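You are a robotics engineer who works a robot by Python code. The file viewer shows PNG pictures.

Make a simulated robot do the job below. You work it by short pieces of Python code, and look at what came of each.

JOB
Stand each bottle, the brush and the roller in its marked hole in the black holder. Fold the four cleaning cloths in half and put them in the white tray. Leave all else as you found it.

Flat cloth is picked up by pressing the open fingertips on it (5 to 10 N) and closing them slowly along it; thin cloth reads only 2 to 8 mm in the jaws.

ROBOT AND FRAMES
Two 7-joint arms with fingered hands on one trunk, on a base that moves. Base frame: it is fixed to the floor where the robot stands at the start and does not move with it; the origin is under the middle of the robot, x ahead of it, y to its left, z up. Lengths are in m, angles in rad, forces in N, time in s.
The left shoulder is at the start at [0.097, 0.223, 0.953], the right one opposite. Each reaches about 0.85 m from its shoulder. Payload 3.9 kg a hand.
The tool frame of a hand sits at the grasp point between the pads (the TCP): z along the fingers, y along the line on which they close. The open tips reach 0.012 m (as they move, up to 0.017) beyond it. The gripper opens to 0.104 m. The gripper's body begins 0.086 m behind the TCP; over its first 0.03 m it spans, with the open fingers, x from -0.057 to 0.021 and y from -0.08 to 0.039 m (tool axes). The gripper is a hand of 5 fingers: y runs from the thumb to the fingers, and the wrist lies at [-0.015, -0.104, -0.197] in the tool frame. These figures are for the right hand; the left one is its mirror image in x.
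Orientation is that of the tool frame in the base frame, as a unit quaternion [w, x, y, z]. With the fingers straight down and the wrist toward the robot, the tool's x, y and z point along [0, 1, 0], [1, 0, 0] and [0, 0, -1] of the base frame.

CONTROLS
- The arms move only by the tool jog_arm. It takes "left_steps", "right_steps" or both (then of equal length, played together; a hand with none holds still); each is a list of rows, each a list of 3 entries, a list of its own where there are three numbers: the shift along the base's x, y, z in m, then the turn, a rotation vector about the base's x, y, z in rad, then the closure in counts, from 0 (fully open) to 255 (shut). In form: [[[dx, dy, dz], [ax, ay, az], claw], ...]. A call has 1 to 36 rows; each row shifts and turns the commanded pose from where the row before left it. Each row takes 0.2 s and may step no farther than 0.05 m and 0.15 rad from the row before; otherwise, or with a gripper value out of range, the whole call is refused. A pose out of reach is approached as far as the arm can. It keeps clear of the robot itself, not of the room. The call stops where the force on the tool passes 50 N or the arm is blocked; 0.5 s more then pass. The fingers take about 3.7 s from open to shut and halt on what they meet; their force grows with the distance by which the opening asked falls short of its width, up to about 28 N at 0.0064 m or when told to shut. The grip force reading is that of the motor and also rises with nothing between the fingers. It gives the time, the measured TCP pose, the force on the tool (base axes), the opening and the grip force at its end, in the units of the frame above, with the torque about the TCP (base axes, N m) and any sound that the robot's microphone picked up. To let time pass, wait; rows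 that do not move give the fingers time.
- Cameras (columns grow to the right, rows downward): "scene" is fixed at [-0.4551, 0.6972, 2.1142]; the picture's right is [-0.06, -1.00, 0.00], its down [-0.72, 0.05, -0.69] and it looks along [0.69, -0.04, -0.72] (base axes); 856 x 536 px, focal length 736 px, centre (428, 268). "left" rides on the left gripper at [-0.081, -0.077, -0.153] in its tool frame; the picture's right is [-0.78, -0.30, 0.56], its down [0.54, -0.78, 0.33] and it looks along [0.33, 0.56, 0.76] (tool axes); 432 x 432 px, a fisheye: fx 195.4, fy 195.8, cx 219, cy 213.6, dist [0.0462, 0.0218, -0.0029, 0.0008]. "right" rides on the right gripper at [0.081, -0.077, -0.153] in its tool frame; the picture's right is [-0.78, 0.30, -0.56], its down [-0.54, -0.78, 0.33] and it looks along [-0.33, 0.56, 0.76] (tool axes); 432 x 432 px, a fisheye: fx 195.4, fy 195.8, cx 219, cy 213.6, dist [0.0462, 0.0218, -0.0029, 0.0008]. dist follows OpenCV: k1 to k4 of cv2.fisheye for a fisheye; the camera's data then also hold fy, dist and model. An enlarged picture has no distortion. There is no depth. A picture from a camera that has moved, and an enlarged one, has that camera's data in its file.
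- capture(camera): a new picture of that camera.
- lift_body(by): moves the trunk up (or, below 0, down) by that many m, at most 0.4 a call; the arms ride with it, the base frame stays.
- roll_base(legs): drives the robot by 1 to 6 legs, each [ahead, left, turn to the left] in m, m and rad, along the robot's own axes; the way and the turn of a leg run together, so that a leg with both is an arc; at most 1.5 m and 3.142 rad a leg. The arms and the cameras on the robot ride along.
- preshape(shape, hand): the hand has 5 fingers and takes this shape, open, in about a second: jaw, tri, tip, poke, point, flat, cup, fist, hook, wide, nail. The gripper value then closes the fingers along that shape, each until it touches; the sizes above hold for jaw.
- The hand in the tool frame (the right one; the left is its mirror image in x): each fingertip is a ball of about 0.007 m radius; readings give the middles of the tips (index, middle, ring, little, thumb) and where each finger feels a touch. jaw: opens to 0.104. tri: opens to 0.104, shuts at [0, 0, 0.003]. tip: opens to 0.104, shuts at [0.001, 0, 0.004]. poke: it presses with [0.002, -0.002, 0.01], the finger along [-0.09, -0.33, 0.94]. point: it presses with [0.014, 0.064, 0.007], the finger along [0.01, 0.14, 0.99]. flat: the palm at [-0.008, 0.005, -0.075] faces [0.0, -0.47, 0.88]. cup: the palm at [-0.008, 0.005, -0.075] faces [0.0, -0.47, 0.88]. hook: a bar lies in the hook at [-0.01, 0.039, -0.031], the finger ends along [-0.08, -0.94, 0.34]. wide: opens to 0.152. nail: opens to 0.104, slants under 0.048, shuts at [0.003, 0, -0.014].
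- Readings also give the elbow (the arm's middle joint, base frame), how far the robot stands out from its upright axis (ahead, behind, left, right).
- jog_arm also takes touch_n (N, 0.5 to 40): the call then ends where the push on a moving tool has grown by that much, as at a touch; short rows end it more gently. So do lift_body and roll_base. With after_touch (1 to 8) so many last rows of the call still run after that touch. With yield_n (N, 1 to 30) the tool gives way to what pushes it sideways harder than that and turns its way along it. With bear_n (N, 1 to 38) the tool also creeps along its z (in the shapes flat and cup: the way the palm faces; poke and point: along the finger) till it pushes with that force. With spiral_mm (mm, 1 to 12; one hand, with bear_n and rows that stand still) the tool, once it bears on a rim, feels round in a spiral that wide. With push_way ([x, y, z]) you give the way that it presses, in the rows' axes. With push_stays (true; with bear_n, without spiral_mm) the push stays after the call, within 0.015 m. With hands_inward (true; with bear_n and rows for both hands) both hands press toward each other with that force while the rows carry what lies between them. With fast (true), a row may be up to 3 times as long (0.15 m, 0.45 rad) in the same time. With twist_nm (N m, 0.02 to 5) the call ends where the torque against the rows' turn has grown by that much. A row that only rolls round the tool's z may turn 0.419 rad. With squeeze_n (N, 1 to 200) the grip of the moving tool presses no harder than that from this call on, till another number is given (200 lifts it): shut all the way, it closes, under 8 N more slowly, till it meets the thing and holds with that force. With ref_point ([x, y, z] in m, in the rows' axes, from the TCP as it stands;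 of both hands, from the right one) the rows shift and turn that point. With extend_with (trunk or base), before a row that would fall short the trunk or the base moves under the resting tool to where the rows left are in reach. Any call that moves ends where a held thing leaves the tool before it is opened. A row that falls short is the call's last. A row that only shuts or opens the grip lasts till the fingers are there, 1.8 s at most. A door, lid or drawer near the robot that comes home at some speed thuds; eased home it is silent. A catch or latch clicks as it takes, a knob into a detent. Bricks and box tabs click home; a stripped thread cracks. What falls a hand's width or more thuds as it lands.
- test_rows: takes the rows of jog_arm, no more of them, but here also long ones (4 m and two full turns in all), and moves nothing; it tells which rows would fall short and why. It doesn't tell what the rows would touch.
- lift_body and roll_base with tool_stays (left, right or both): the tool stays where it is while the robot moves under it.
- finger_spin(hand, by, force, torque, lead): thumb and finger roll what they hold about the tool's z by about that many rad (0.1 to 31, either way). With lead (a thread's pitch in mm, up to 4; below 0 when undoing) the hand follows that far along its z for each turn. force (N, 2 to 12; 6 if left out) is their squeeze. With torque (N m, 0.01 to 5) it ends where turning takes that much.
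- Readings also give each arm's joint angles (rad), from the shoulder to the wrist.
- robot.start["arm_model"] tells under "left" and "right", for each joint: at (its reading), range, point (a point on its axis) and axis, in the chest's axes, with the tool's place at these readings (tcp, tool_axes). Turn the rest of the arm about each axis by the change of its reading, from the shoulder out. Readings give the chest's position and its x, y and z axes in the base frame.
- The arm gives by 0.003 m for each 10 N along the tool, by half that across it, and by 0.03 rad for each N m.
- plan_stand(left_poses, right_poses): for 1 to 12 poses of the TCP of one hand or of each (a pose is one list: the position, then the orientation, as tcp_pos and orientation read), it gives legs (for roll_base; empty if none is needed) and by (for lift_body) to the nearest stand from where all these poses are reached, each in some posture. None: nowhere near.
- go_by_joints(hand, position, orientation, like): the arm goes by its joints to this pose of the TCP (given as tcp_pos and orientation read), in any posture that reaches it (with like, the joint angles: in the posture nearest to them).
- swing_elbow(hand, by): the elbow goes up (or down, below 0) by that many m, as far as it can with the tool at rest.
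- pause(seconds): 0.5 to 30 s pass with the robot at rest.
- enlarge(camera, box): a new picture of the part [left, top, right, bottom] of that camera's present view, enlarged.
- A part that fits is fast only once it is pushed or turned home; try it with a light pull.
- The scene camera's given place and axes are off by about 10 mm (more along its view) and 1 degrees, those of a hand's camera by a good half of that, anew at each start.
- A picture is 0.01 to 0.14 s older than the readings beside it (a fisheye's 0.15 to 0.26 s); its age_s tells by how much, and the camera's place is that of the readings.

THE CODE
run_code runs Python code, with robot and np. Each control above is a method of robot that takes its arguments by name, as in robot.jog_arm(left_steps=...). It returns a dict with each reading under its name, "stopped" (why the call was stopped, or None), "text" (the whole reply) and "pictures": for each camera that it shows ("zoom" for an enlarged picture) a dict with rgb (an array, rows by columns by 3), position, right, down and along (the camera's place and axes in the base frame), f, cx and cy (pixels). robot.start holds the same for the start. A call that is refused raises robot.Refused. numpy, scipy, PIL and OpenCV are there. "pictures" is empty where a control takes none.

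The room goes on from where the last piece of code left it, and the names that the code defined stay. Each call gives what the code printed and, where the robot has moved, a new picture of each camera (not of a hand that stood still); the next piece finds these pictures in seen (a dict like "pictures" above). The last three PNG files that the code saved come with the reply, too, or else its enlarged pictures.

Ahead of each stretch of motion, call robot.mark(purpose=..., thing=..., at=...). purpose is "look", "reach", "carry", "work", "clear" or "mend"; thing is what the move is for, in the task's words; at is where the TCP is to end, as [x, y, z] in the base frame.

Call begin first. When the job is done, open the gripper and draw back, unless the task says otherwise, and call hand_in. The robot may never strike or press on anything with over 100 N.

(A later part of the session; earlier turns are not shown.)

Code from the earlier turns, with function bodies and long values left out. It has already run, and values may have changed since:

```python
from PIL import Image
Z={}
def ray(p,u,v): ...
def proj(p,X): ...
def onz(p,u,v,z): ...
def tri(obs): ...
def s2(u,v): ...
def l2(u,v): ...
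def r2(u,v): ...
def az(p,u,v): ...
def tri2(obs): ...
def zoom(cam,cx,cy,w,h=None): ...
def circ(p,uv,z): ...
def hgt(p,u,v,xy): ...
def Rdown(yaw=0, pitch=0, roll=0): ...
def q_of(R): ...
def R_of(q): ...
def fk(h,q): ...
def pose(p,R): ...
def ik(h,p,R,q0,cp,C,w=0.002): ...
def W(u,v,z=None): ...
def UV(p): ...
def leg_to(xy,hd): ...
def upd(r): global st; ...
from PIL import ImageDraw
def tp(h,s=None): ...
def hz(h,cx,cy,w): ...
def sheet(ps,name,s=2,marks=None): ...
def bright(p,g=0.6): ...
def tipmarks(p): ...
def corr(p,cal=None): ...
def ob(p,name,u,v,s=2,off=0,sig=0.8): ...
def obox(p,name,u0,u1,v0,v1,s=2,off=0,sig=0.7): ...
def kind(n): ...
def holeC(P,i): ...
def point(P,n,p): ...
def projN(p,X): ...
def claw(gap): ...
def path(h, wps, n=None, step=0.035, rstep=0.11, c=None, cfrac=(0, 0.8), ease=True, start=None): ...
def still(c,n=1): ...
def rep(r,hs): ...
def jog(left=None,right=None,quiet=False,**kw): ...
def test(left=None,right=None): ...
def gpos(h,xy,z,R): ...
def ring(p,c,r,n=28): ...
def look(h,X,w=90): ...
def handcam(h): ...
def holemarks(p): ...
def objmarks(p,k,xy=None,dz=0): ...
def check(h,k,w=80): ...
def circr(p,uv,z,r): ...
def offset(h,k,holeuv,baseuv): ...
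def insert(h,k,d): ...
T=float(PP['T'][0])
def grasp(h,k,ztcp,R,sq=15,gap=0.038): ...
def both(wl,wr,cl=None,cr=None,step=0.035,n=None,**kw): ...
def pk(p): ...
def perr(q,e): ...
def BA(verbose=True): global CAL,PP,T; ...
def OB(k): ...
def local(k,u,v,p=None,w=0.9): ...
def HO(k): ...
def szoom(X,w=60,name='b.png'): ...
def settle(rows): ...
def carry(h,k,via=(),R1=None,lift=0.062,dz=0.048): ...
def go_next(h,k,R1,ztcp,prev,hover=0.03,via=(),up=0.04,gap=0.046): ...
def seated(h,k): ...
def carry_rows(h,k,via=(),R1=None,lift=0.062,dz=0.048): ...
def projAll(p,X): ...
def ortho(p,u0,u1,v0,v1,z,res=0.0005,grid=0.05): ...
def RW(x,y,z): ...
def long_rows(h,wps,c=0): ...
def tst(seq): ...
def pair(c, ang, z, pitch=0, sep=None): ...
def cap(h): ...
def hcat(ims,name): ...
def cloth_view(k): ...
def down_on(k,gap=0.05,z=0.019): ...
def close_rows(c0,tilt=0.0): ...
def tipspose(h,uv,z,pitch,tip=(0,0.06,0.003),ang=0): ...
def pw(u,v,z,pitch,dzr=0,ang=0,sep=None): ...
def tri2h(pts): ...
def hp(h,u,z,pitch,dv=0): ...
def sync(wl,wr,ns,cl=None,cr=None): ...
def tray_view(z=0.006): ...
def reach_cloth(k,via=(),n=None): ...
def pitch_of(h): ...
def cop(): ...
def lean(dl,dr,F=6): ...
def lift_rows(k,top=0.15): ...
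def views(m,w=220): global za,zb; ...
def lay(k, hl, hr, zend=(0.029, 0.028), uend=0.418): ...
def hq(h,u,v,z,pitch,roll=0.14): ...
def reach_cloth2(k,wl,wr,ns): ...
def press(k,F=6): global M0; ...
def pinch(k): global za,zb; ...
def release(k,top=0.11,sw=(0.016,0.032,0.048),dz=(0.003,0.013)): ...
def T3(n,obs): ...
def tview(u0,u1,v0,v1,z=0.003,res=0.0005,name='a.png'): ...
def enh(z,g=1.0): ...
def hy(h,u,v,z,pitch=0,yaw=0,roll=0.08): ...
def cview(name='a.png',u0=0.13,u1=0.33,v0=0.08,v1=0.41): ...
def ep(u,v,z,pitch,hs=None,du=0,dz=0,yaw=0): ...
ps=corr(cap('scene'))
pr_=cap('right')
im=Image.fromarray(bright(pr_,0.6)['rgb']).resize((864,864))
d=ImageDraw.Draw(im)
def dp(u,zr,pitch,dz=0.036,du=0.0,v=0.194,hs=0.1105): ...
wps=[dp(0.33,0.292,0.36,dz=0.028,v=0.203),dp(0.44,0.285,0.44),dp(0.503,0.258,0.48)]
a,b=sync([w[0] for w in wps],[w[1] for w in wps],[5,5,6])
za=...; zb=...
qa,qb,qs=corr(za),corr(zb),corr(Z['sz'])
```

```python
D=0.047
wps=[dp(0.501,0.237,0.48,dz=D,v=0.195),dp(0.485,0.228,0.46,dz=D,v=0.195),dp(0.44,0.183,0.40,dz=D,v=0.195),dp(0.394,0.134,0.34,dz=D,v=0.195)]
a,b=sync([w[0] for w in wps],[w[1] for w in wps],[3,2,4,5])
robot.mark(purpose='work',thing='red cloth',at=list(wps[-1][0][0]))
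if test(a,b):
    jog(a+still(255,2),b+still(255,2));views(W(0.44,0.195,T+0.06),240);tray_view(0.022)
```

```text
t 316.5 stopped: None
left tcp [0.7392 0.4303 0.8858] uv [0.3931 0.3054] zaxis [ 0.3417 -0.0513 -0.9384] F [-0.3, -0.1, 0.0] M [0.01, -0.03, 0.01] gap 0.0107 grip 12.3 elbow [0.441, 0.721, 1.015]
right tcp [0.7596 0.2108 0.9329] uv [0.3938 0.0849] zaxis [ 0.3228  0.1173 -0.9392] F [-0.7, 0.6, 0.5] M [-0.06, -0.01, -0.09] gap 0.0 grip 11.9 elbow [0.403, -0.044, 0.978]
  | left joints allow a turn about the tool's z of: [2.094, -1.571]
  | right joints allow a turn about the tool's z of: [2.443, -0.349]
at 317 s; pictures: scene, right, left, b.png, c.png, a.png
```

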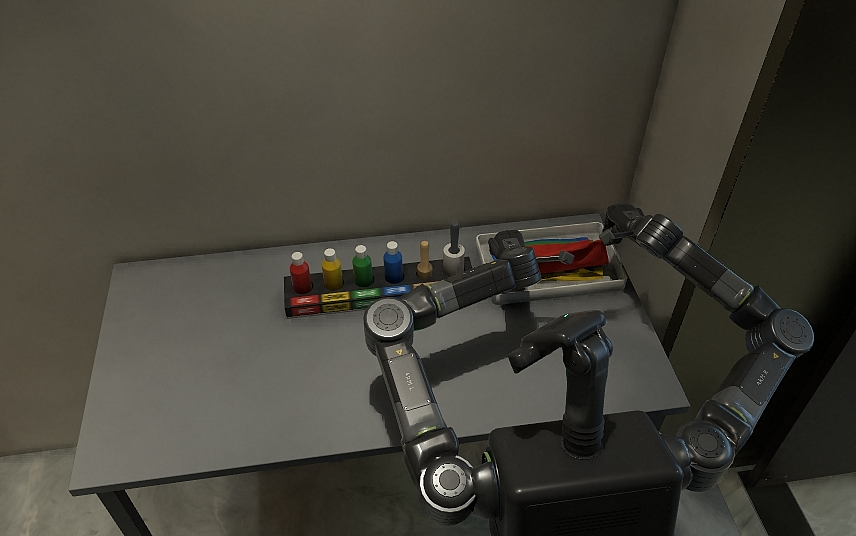

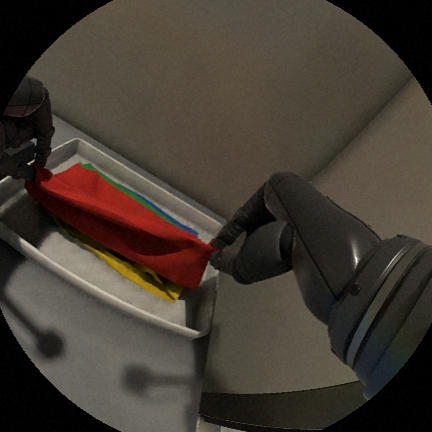

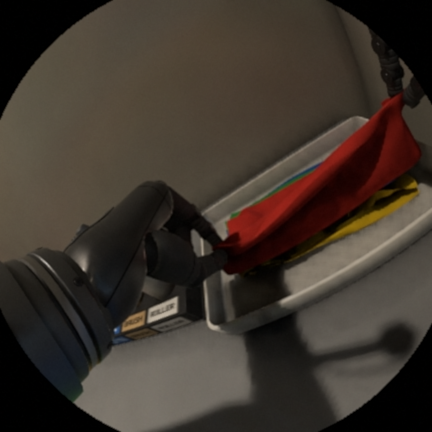

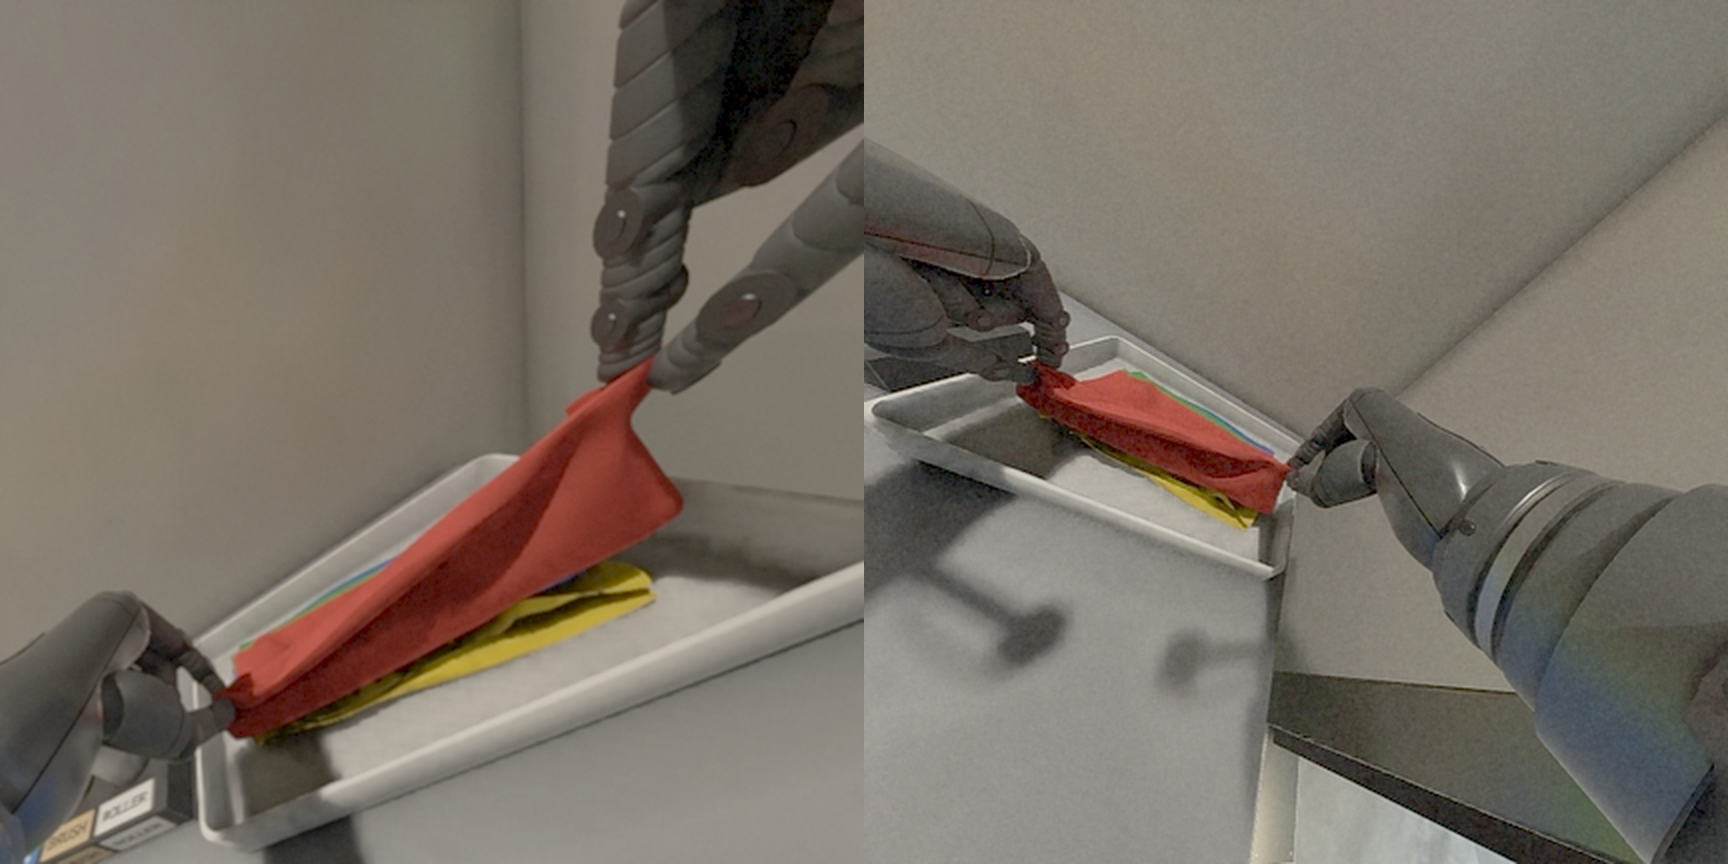

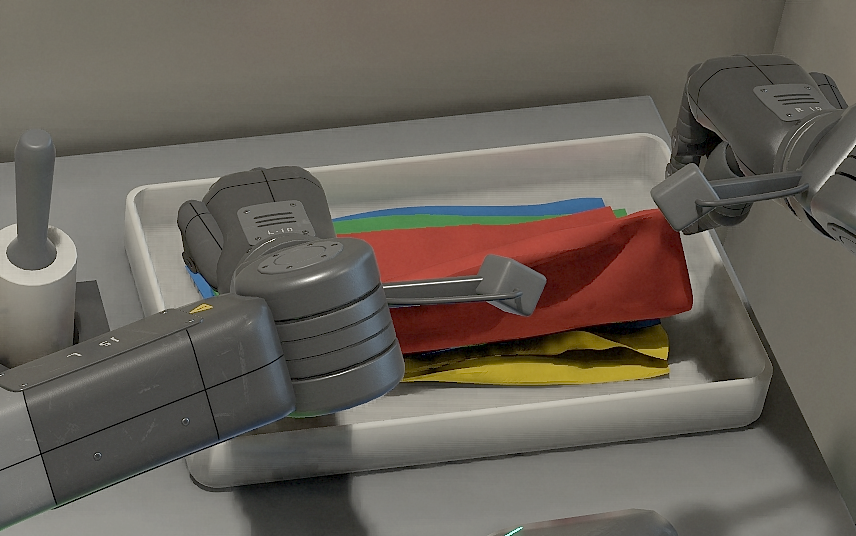

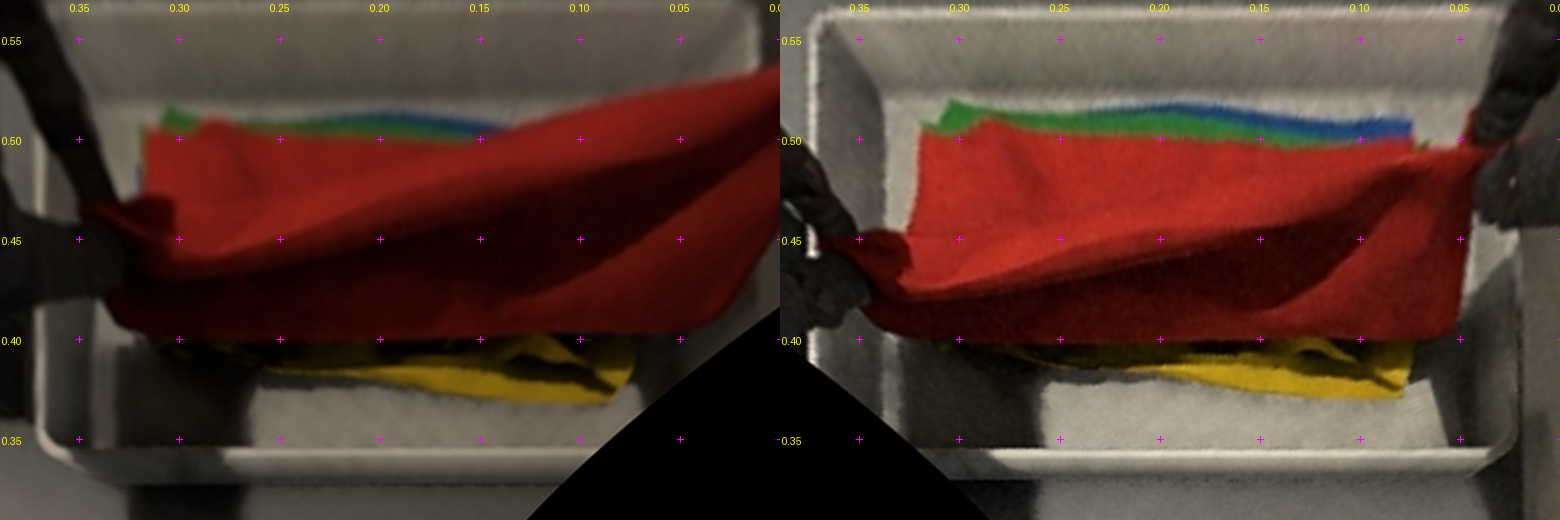

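```python
vl,vr=0.305,0.084
wl=[hy('left',0.408,vl,0.086,0.3),hy('left',0.43,vl,0.077,0.24),hy('left',0.445,vl+0.001,0.063,0.18)]
wr=[hy('right',0.415,vr,0.126,0.34),hy('right',0.451,vr,0.106,0.35),hy('right',0.477,vr-0.001,0.076,0.36)]
a,b=sync(wl,wr,[3,4,4])
for u,p in [(0.445,0.0),(0.46,0.0),(0.475,0.0),(0.475,0.1),(0.49,0.1)]:
    x,_=sync([hy('left',u,vl,0.04,p)],[tp('right')],[8]);print('L',u,p,robot.test_rows(left_steps=x)['text'][:160])
for u,p in [(0.477,0.1),(0.477,0.2),(0.495,0.25),(0.5,0.3)]:
    _,x=sync([tp('left')],[hy('right',u,vr,0.04,p)],[8]);print('R',u,p,robot.test_rows(right_steps=x)['text'][:160])
robot.mark(purpose='work',thing='red cloth',at=list(wl[-1][0]))
if test(a,b):
    jog(a+still(255,2),b+still(255,2));views(W(0.46,0.195,T+0.04),220);tray_view(0.028)
```

```text
L 0.445 0.0 every row is in reach
left fingertips at the last pose, as now bent (base frame): [[0.8, 0.434, 0.837], [0.787, 0.446, 0.898], [0.784, 0.463, 0.902], [0.782, 0.
L 0.46 0.0 every row is in reach
left fingertips at the last pose, as now bent (base frame): [[0.815, 0.435, 0.837], [0.802, 0.448, 0.898], [0.798, 0.465, 0.902], [0.796, 
L 0.475 0.0 every row is in reach
left fingertips at the last pose, as now bent (base frame): [[0.83, 0.437, 0.837], [0.817, 0.449, 0.898], [0.813, 0.467, 0.902], [0.811, 0
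L 0.475 0.1 every row is in reach
left fingertips at the last pose, as now bent (base frame): [[0.83, 0.437, 0.837], [0.811, 0.449, 0.897], [0.807, 0.466, 0.902], [0.805, 0
L 0.49 0.1 every row is in reach
left fingertips at the last pose, as now bent (base frame): [[0.846, 0.438, 0.837], [0.826, 0.45, 0.897], [0.822, 0.467, 0.902], [0.82, 0.
R 0.477 0.1 every row is in reach
right fingertips at the last pose, as now bent (base frame): [[0.843, 0.219, 0.837], [0.836, 0.204, 0.897], [0.835, 0.186, 0.903], [0.834,
R 0.477 0.2 every row is in reach
right fingertips at the last pose, as now bent (base frame): [[0.843, 0.219, 0.837], [0.83, 0.203, 0.896], [0.829, 0.185, 0.901], [0.827, 
R 0.495 0.25 every row is in reach
right fingertips at the last pose, as now bent (base frame): [[0.861, 0.221, 0.837], [0.845, 0.205, 0.896], [0.844, 0.187, 0.901], [0.842,
R 0.5 0.3 every row is in reach
right fingertips at the last pose, as now bent (base frame): [[0.866, 0.221, 0.837], [0.847, 0.205, 0.895], [0.845, 0.187, 0.899], [0.843,
t 319.7 stopped: None
left tcp [0.7902 0.435  0.862 ] uv [0.4443 0.3055] zaxis [ 0.1857 -0.0628 -0.9806] F [-0.2, 0.3, 0.3] M [-0.03, -0.01, -0.02] gap 0.0107 grip 12.8 elbow [0.452, 0.684, 1.003]
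right tcp [0.8423 0.2165 0.8756] uv [0.4766 0.0832] zaxis [ 0.3481  0.1066 -0.9314] F [-0.7, 0.2, 0.5] M [-0.04, -0.01, -0.06] gap 0.0 grip 12.1 elbow [0.437, -0.003, 0.955]
  | left joints allow a turn about the tool's z of: [1.396, -0.873]
  | right joints allow a turn about the tool's z of: [1.745, -0.349]
at 320 s; pictures: scene, right, left, b.png, c.png, a.png
```

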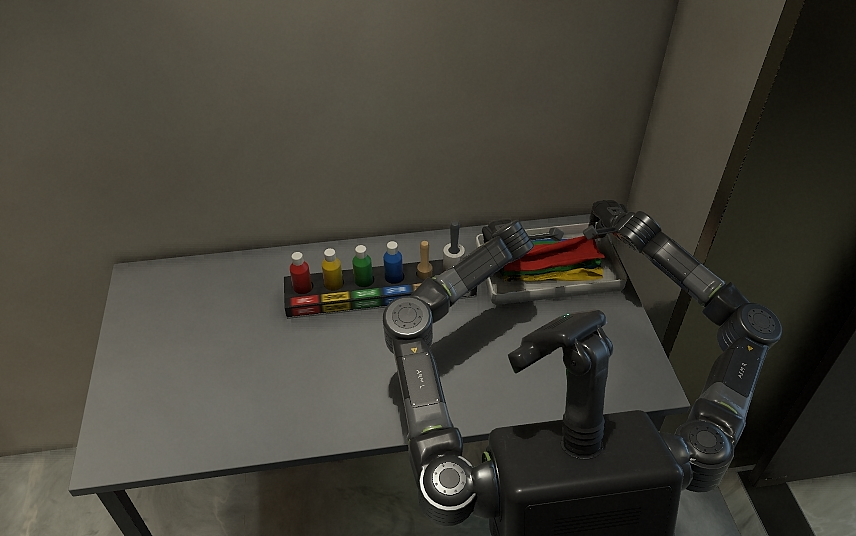

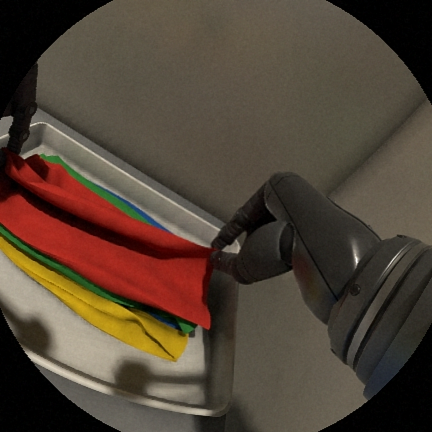

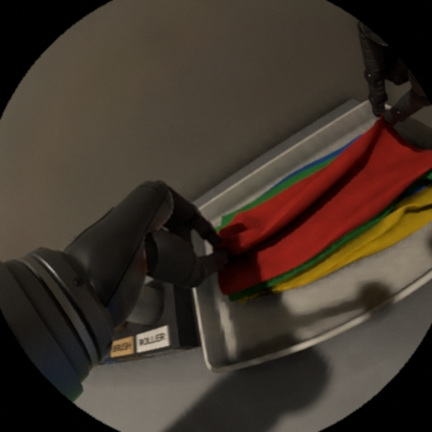

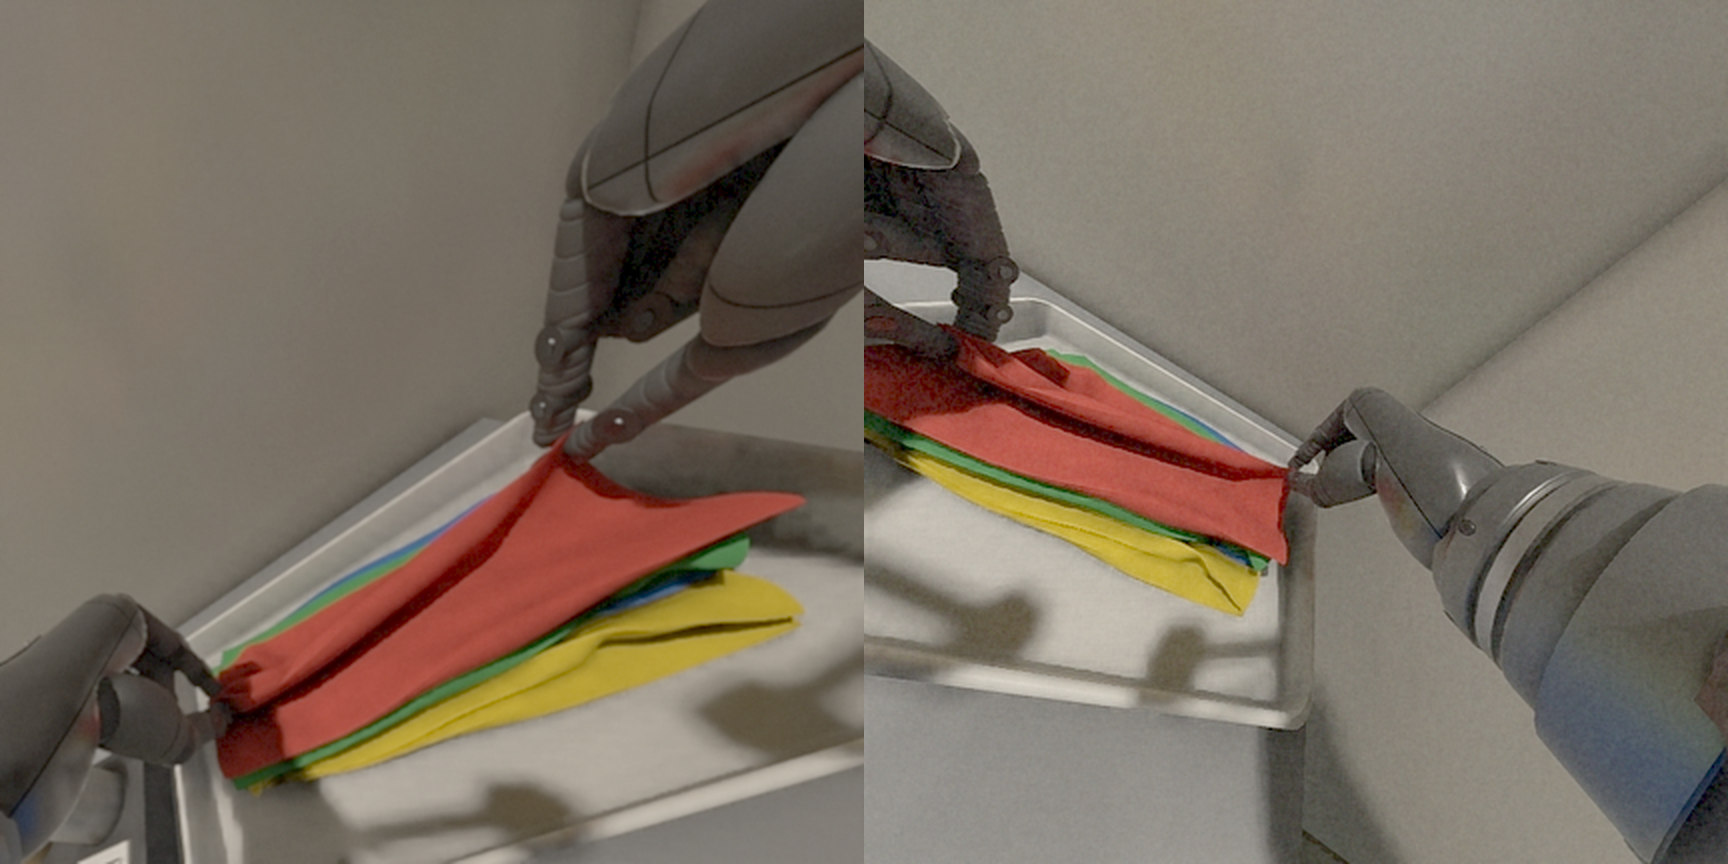

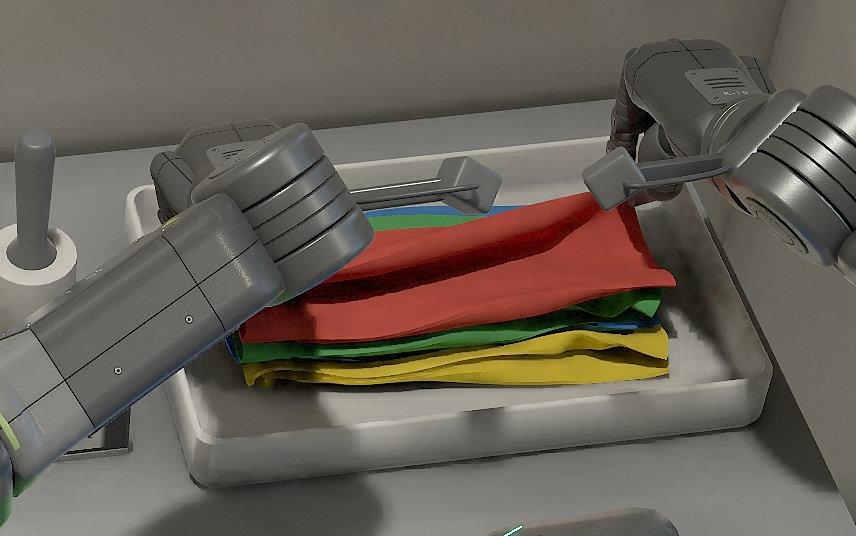

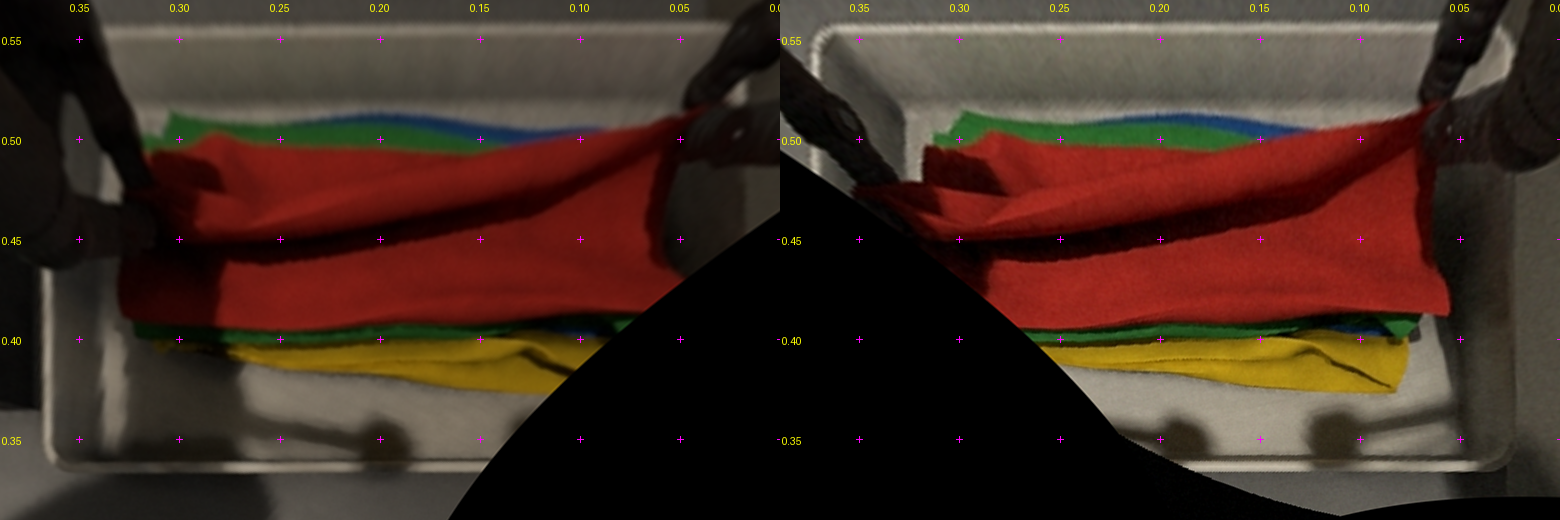

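```python
def gam(z,g=0.5,sat=True):
    z=dict(z);a=z['rgb'].astype(float);r=a.max(2);hi=np.percentile(r[(a[...,0]>1.6*a[...,1])],99.5) if (a[...,0]>1.6*a[...,1]).any() else 255
    z['rgb']=(np.clip(a/hi,0,1)**g*255).astype(np.uint8);return z
za=look('left',W(0.48,0.25,T+0.04),100);zb=look('right',W(0.48,0.28,T+0.04),75);sheet([gam(za,0.7),gam(zb,0.7)],'b.png')
z1=look('left',W(0.485,0.11,T+0.05),75);z2=look('right',W(0.485,0.12,T+0.05),110);sheet([gam(z1,0.7),gam(z2,0.7)],'a.png')
szoom(W(0.47,0.16,T+0.05),110,'c.png');
```

```text
at 320 s; pictures: b.png, a.png, c.png
```

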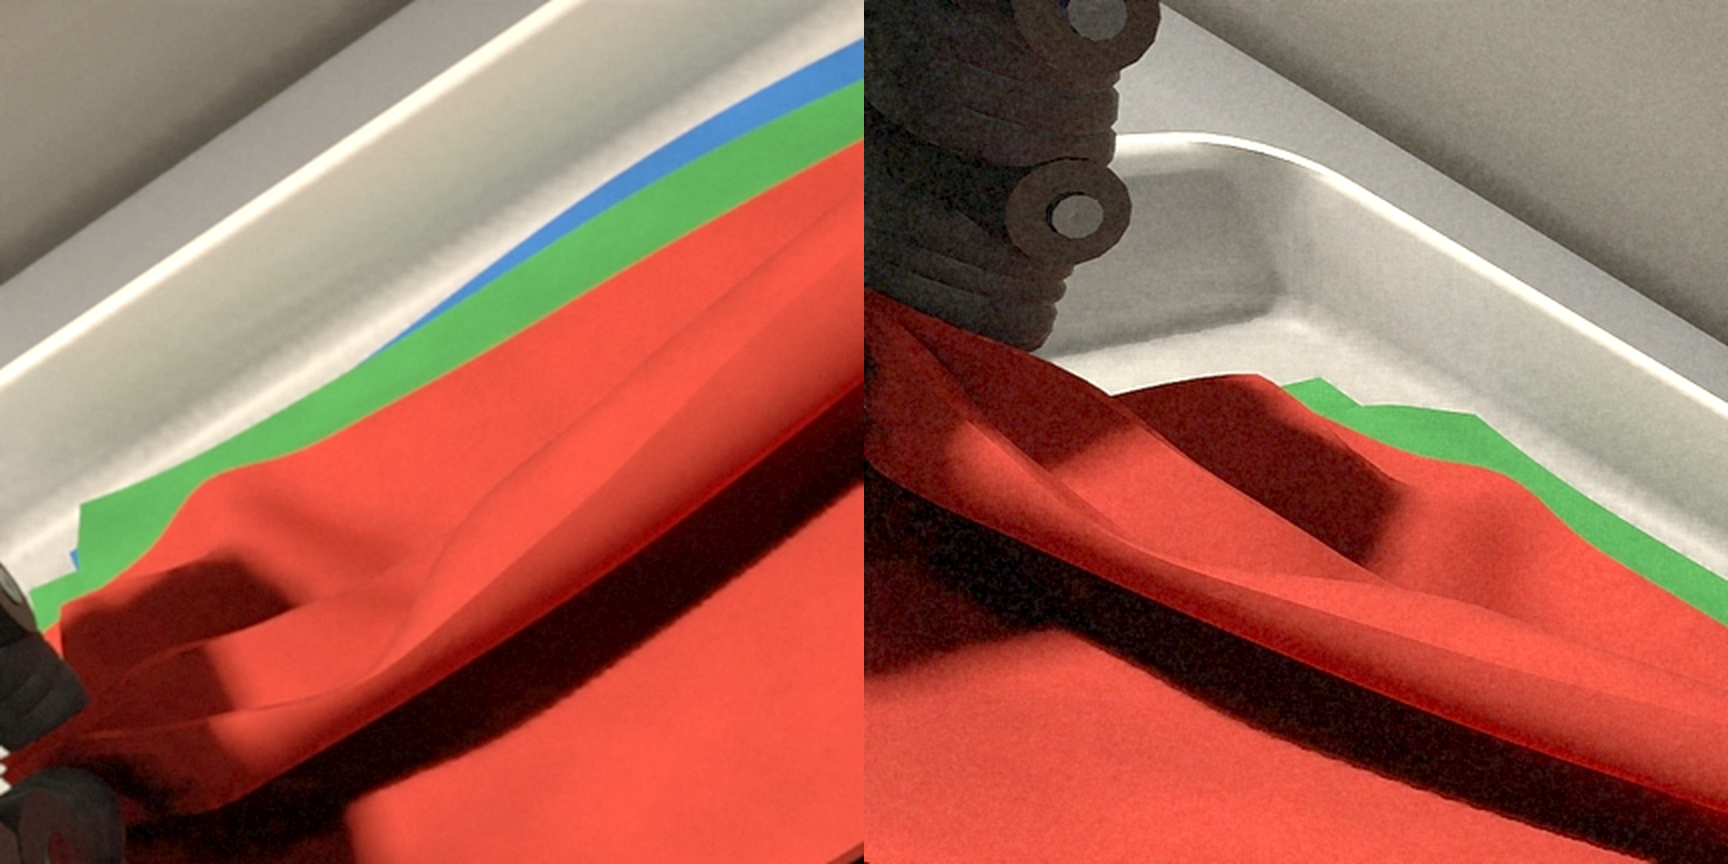

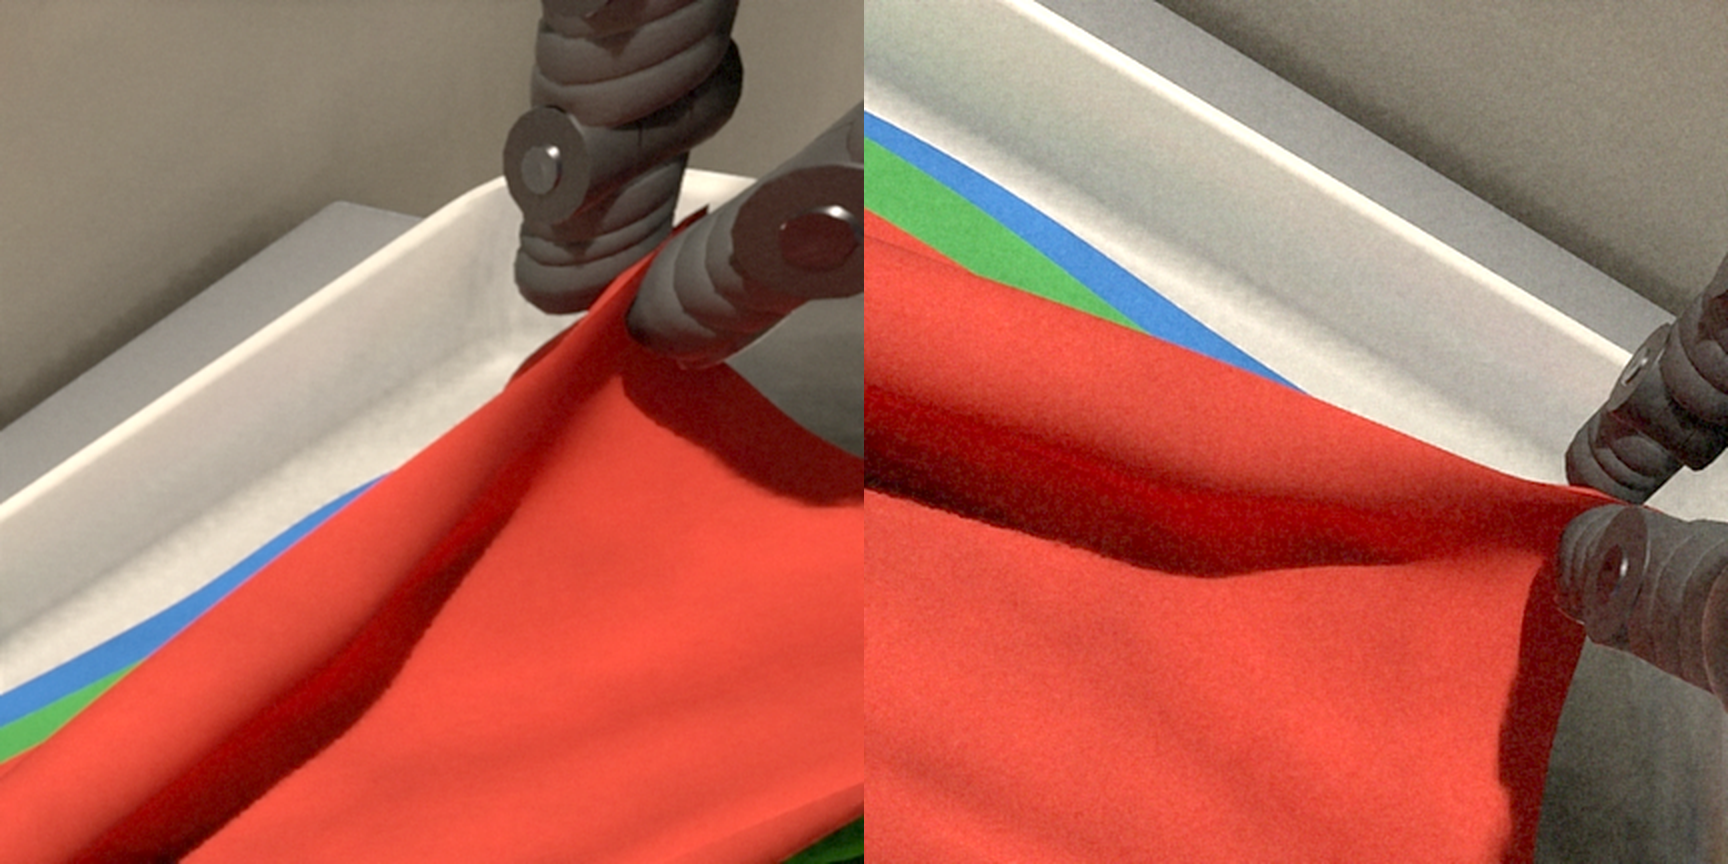

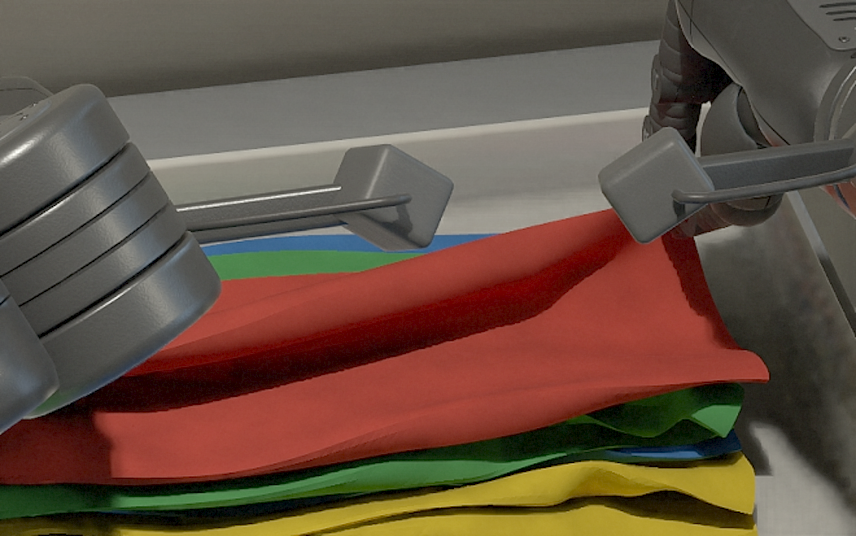

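```python
views(W(0.46,0.195,T+0.04),220)
qa,qb,qs=corr(za),corr(zb),corr(Z['sz'])
T3('fold R',[(qa,803/2,498/2),(qb,(1287-864)/2,563/2),(qs,676,285)])
T3('fold L',[(qa,226/2,778/2),(qs,240,342)])
T3('green fold L',[(qa,236/2,788/2),(qs,243,362)])
T3('green fold R',[(qa,746/2,560/2),(qb,(1268-864)/2,570/2),(qs,660,314)])
z1=look('left',W(0.48,0.25,T+0.04),100);z2=look('right',W(0.48,0.28,T+0.04),75)
T3('red bottom farL',[(corr(z1),61/2,607/2),(corr(z2),(1258-864)/2,375/2)])
T3('red bottom bump',[(corr(z1),215/2,475/2),(corr(z2),(1505-864)/2,473/2)])
T3('green farL',[(corr(z1),81/2,504/2),(corr(z2),(1476-864)/2,415/2)])
```

```text
fold R [0.4026 0.0699 0.0547] [0.0002, 0.001, 0.001]
fold L [0.4051 0.3204 0.0427] [0.0002, 0.0002]
green fold L [0.4001 0.3196 0.0327] [0.0007, 0.0007]
green fold R [0.4016 0.0749 0.0319] [0.0022, 0.0029, 0.0015]
red bottom farL [0.4904 0.31   0.0353] [0.0005, 0.0005]
red bottom bump [0.4983 0.2789 0.0344] [0.0005, 0.0005]
green farL [0.53   0.3109 0.0124] [0.0005, 0.0005]
at 320 s; pictures: b.png, c.png
```

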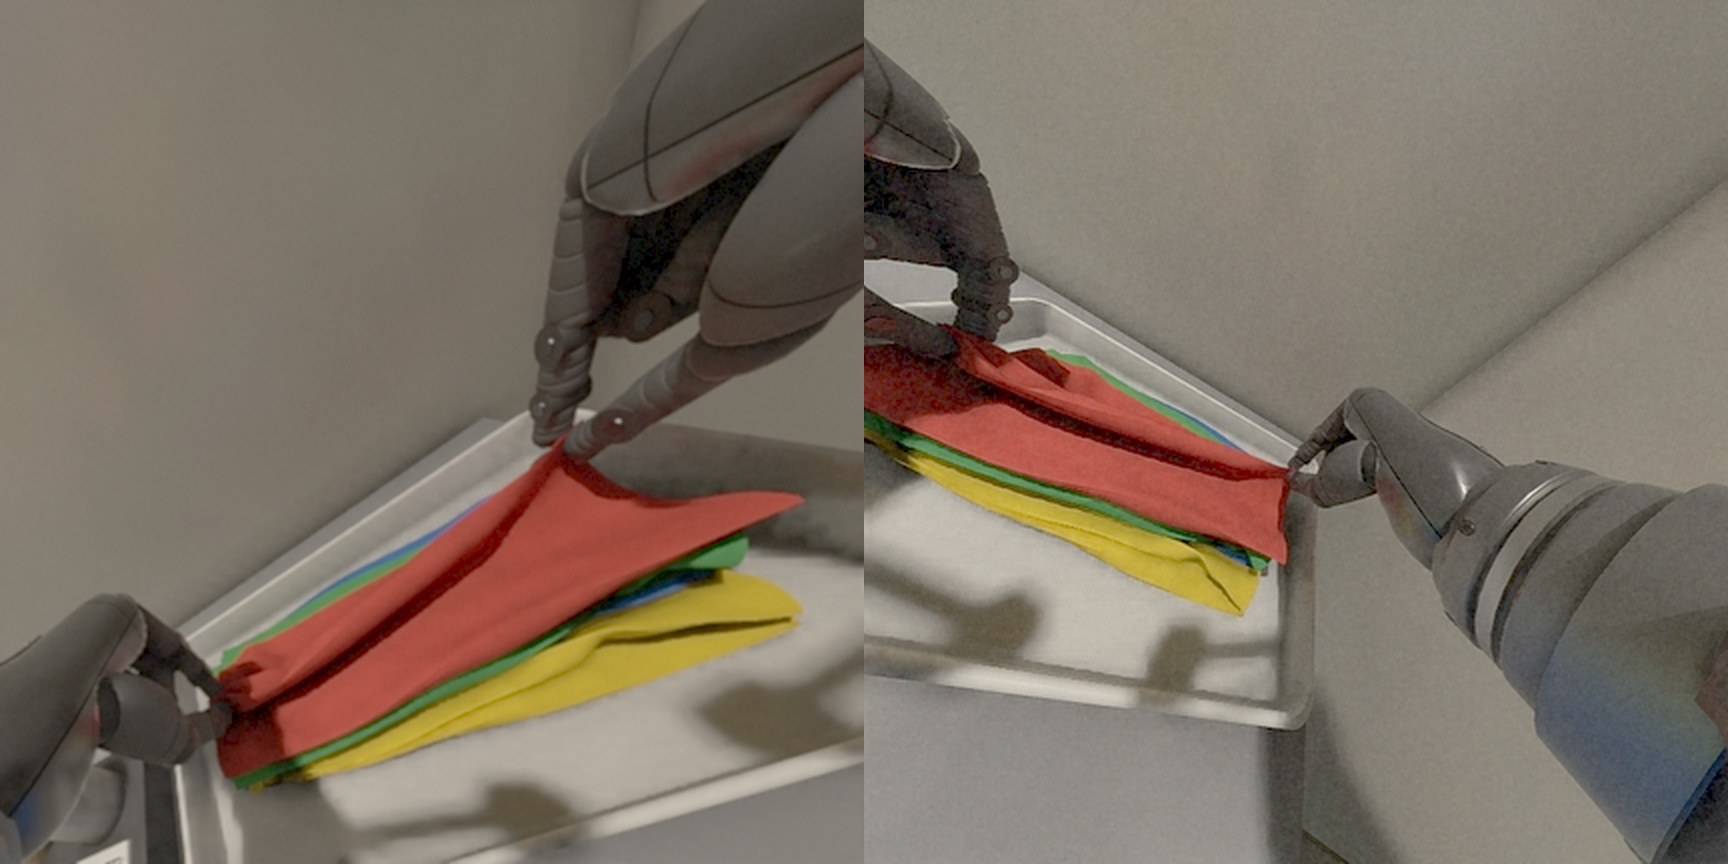

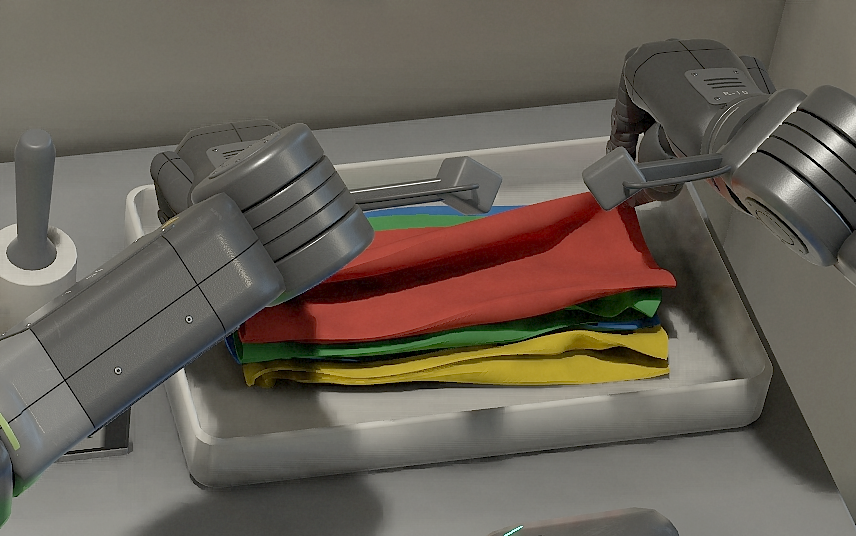

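```python
wl=[hy('left',0.455,0.3075,0.064,0.28),hy('left',0.466,0.3095,0.061,0.36)]
wr=[hy('right',0.486,0.082,0.076,0.42),hy('right',0.493,0.081,0.070,0.46)]
a,b=sync(wl,wr,[2,3])
robot.mark(purpose='work',thing='red cloth',at=list(wl[-1][0]))
if test(a,b):
    jog(a+still(255,2),b+still(255,2));views(W(0.47,0.195,T+0.04),200);tray_view(0.035)
    print(np.linalg.norm(tp('left')[0]-tp('right')[0]))
```

```text
t 321.3 stopped: None
left tcp [0.8121 0.4409 0.86  ] uv [0.4666 0.3094] zaxis [ 0.3565 -0.044  -0.9332] F [-0.1, 0.0, -0.1] M [-0.02, -0.01, -0.03] gap 0.0108 grip 11.9 elbow [0.451, 0.694, 0.993]
right tcp [0.8593 0.2157 0.8688] uv [0.4935 0.0809] zaxis [ 0.4315  0.1179 -0.8944] F [-0.9, 0.5, 0.4] M [-0.04, -0.01, -0.07] gap 0.0 grip 12.1 elbow [0.437, -0.004, 0.944]
  | left joints allow a turn about the tool's z of: [1.571, -1.047]
  | right joints allow a turn about the tool's z of: [1.92, -0.349]
0.23026141665507055
at 321 s; pictures: scene, right, left, b.png, c.png, a.png
```

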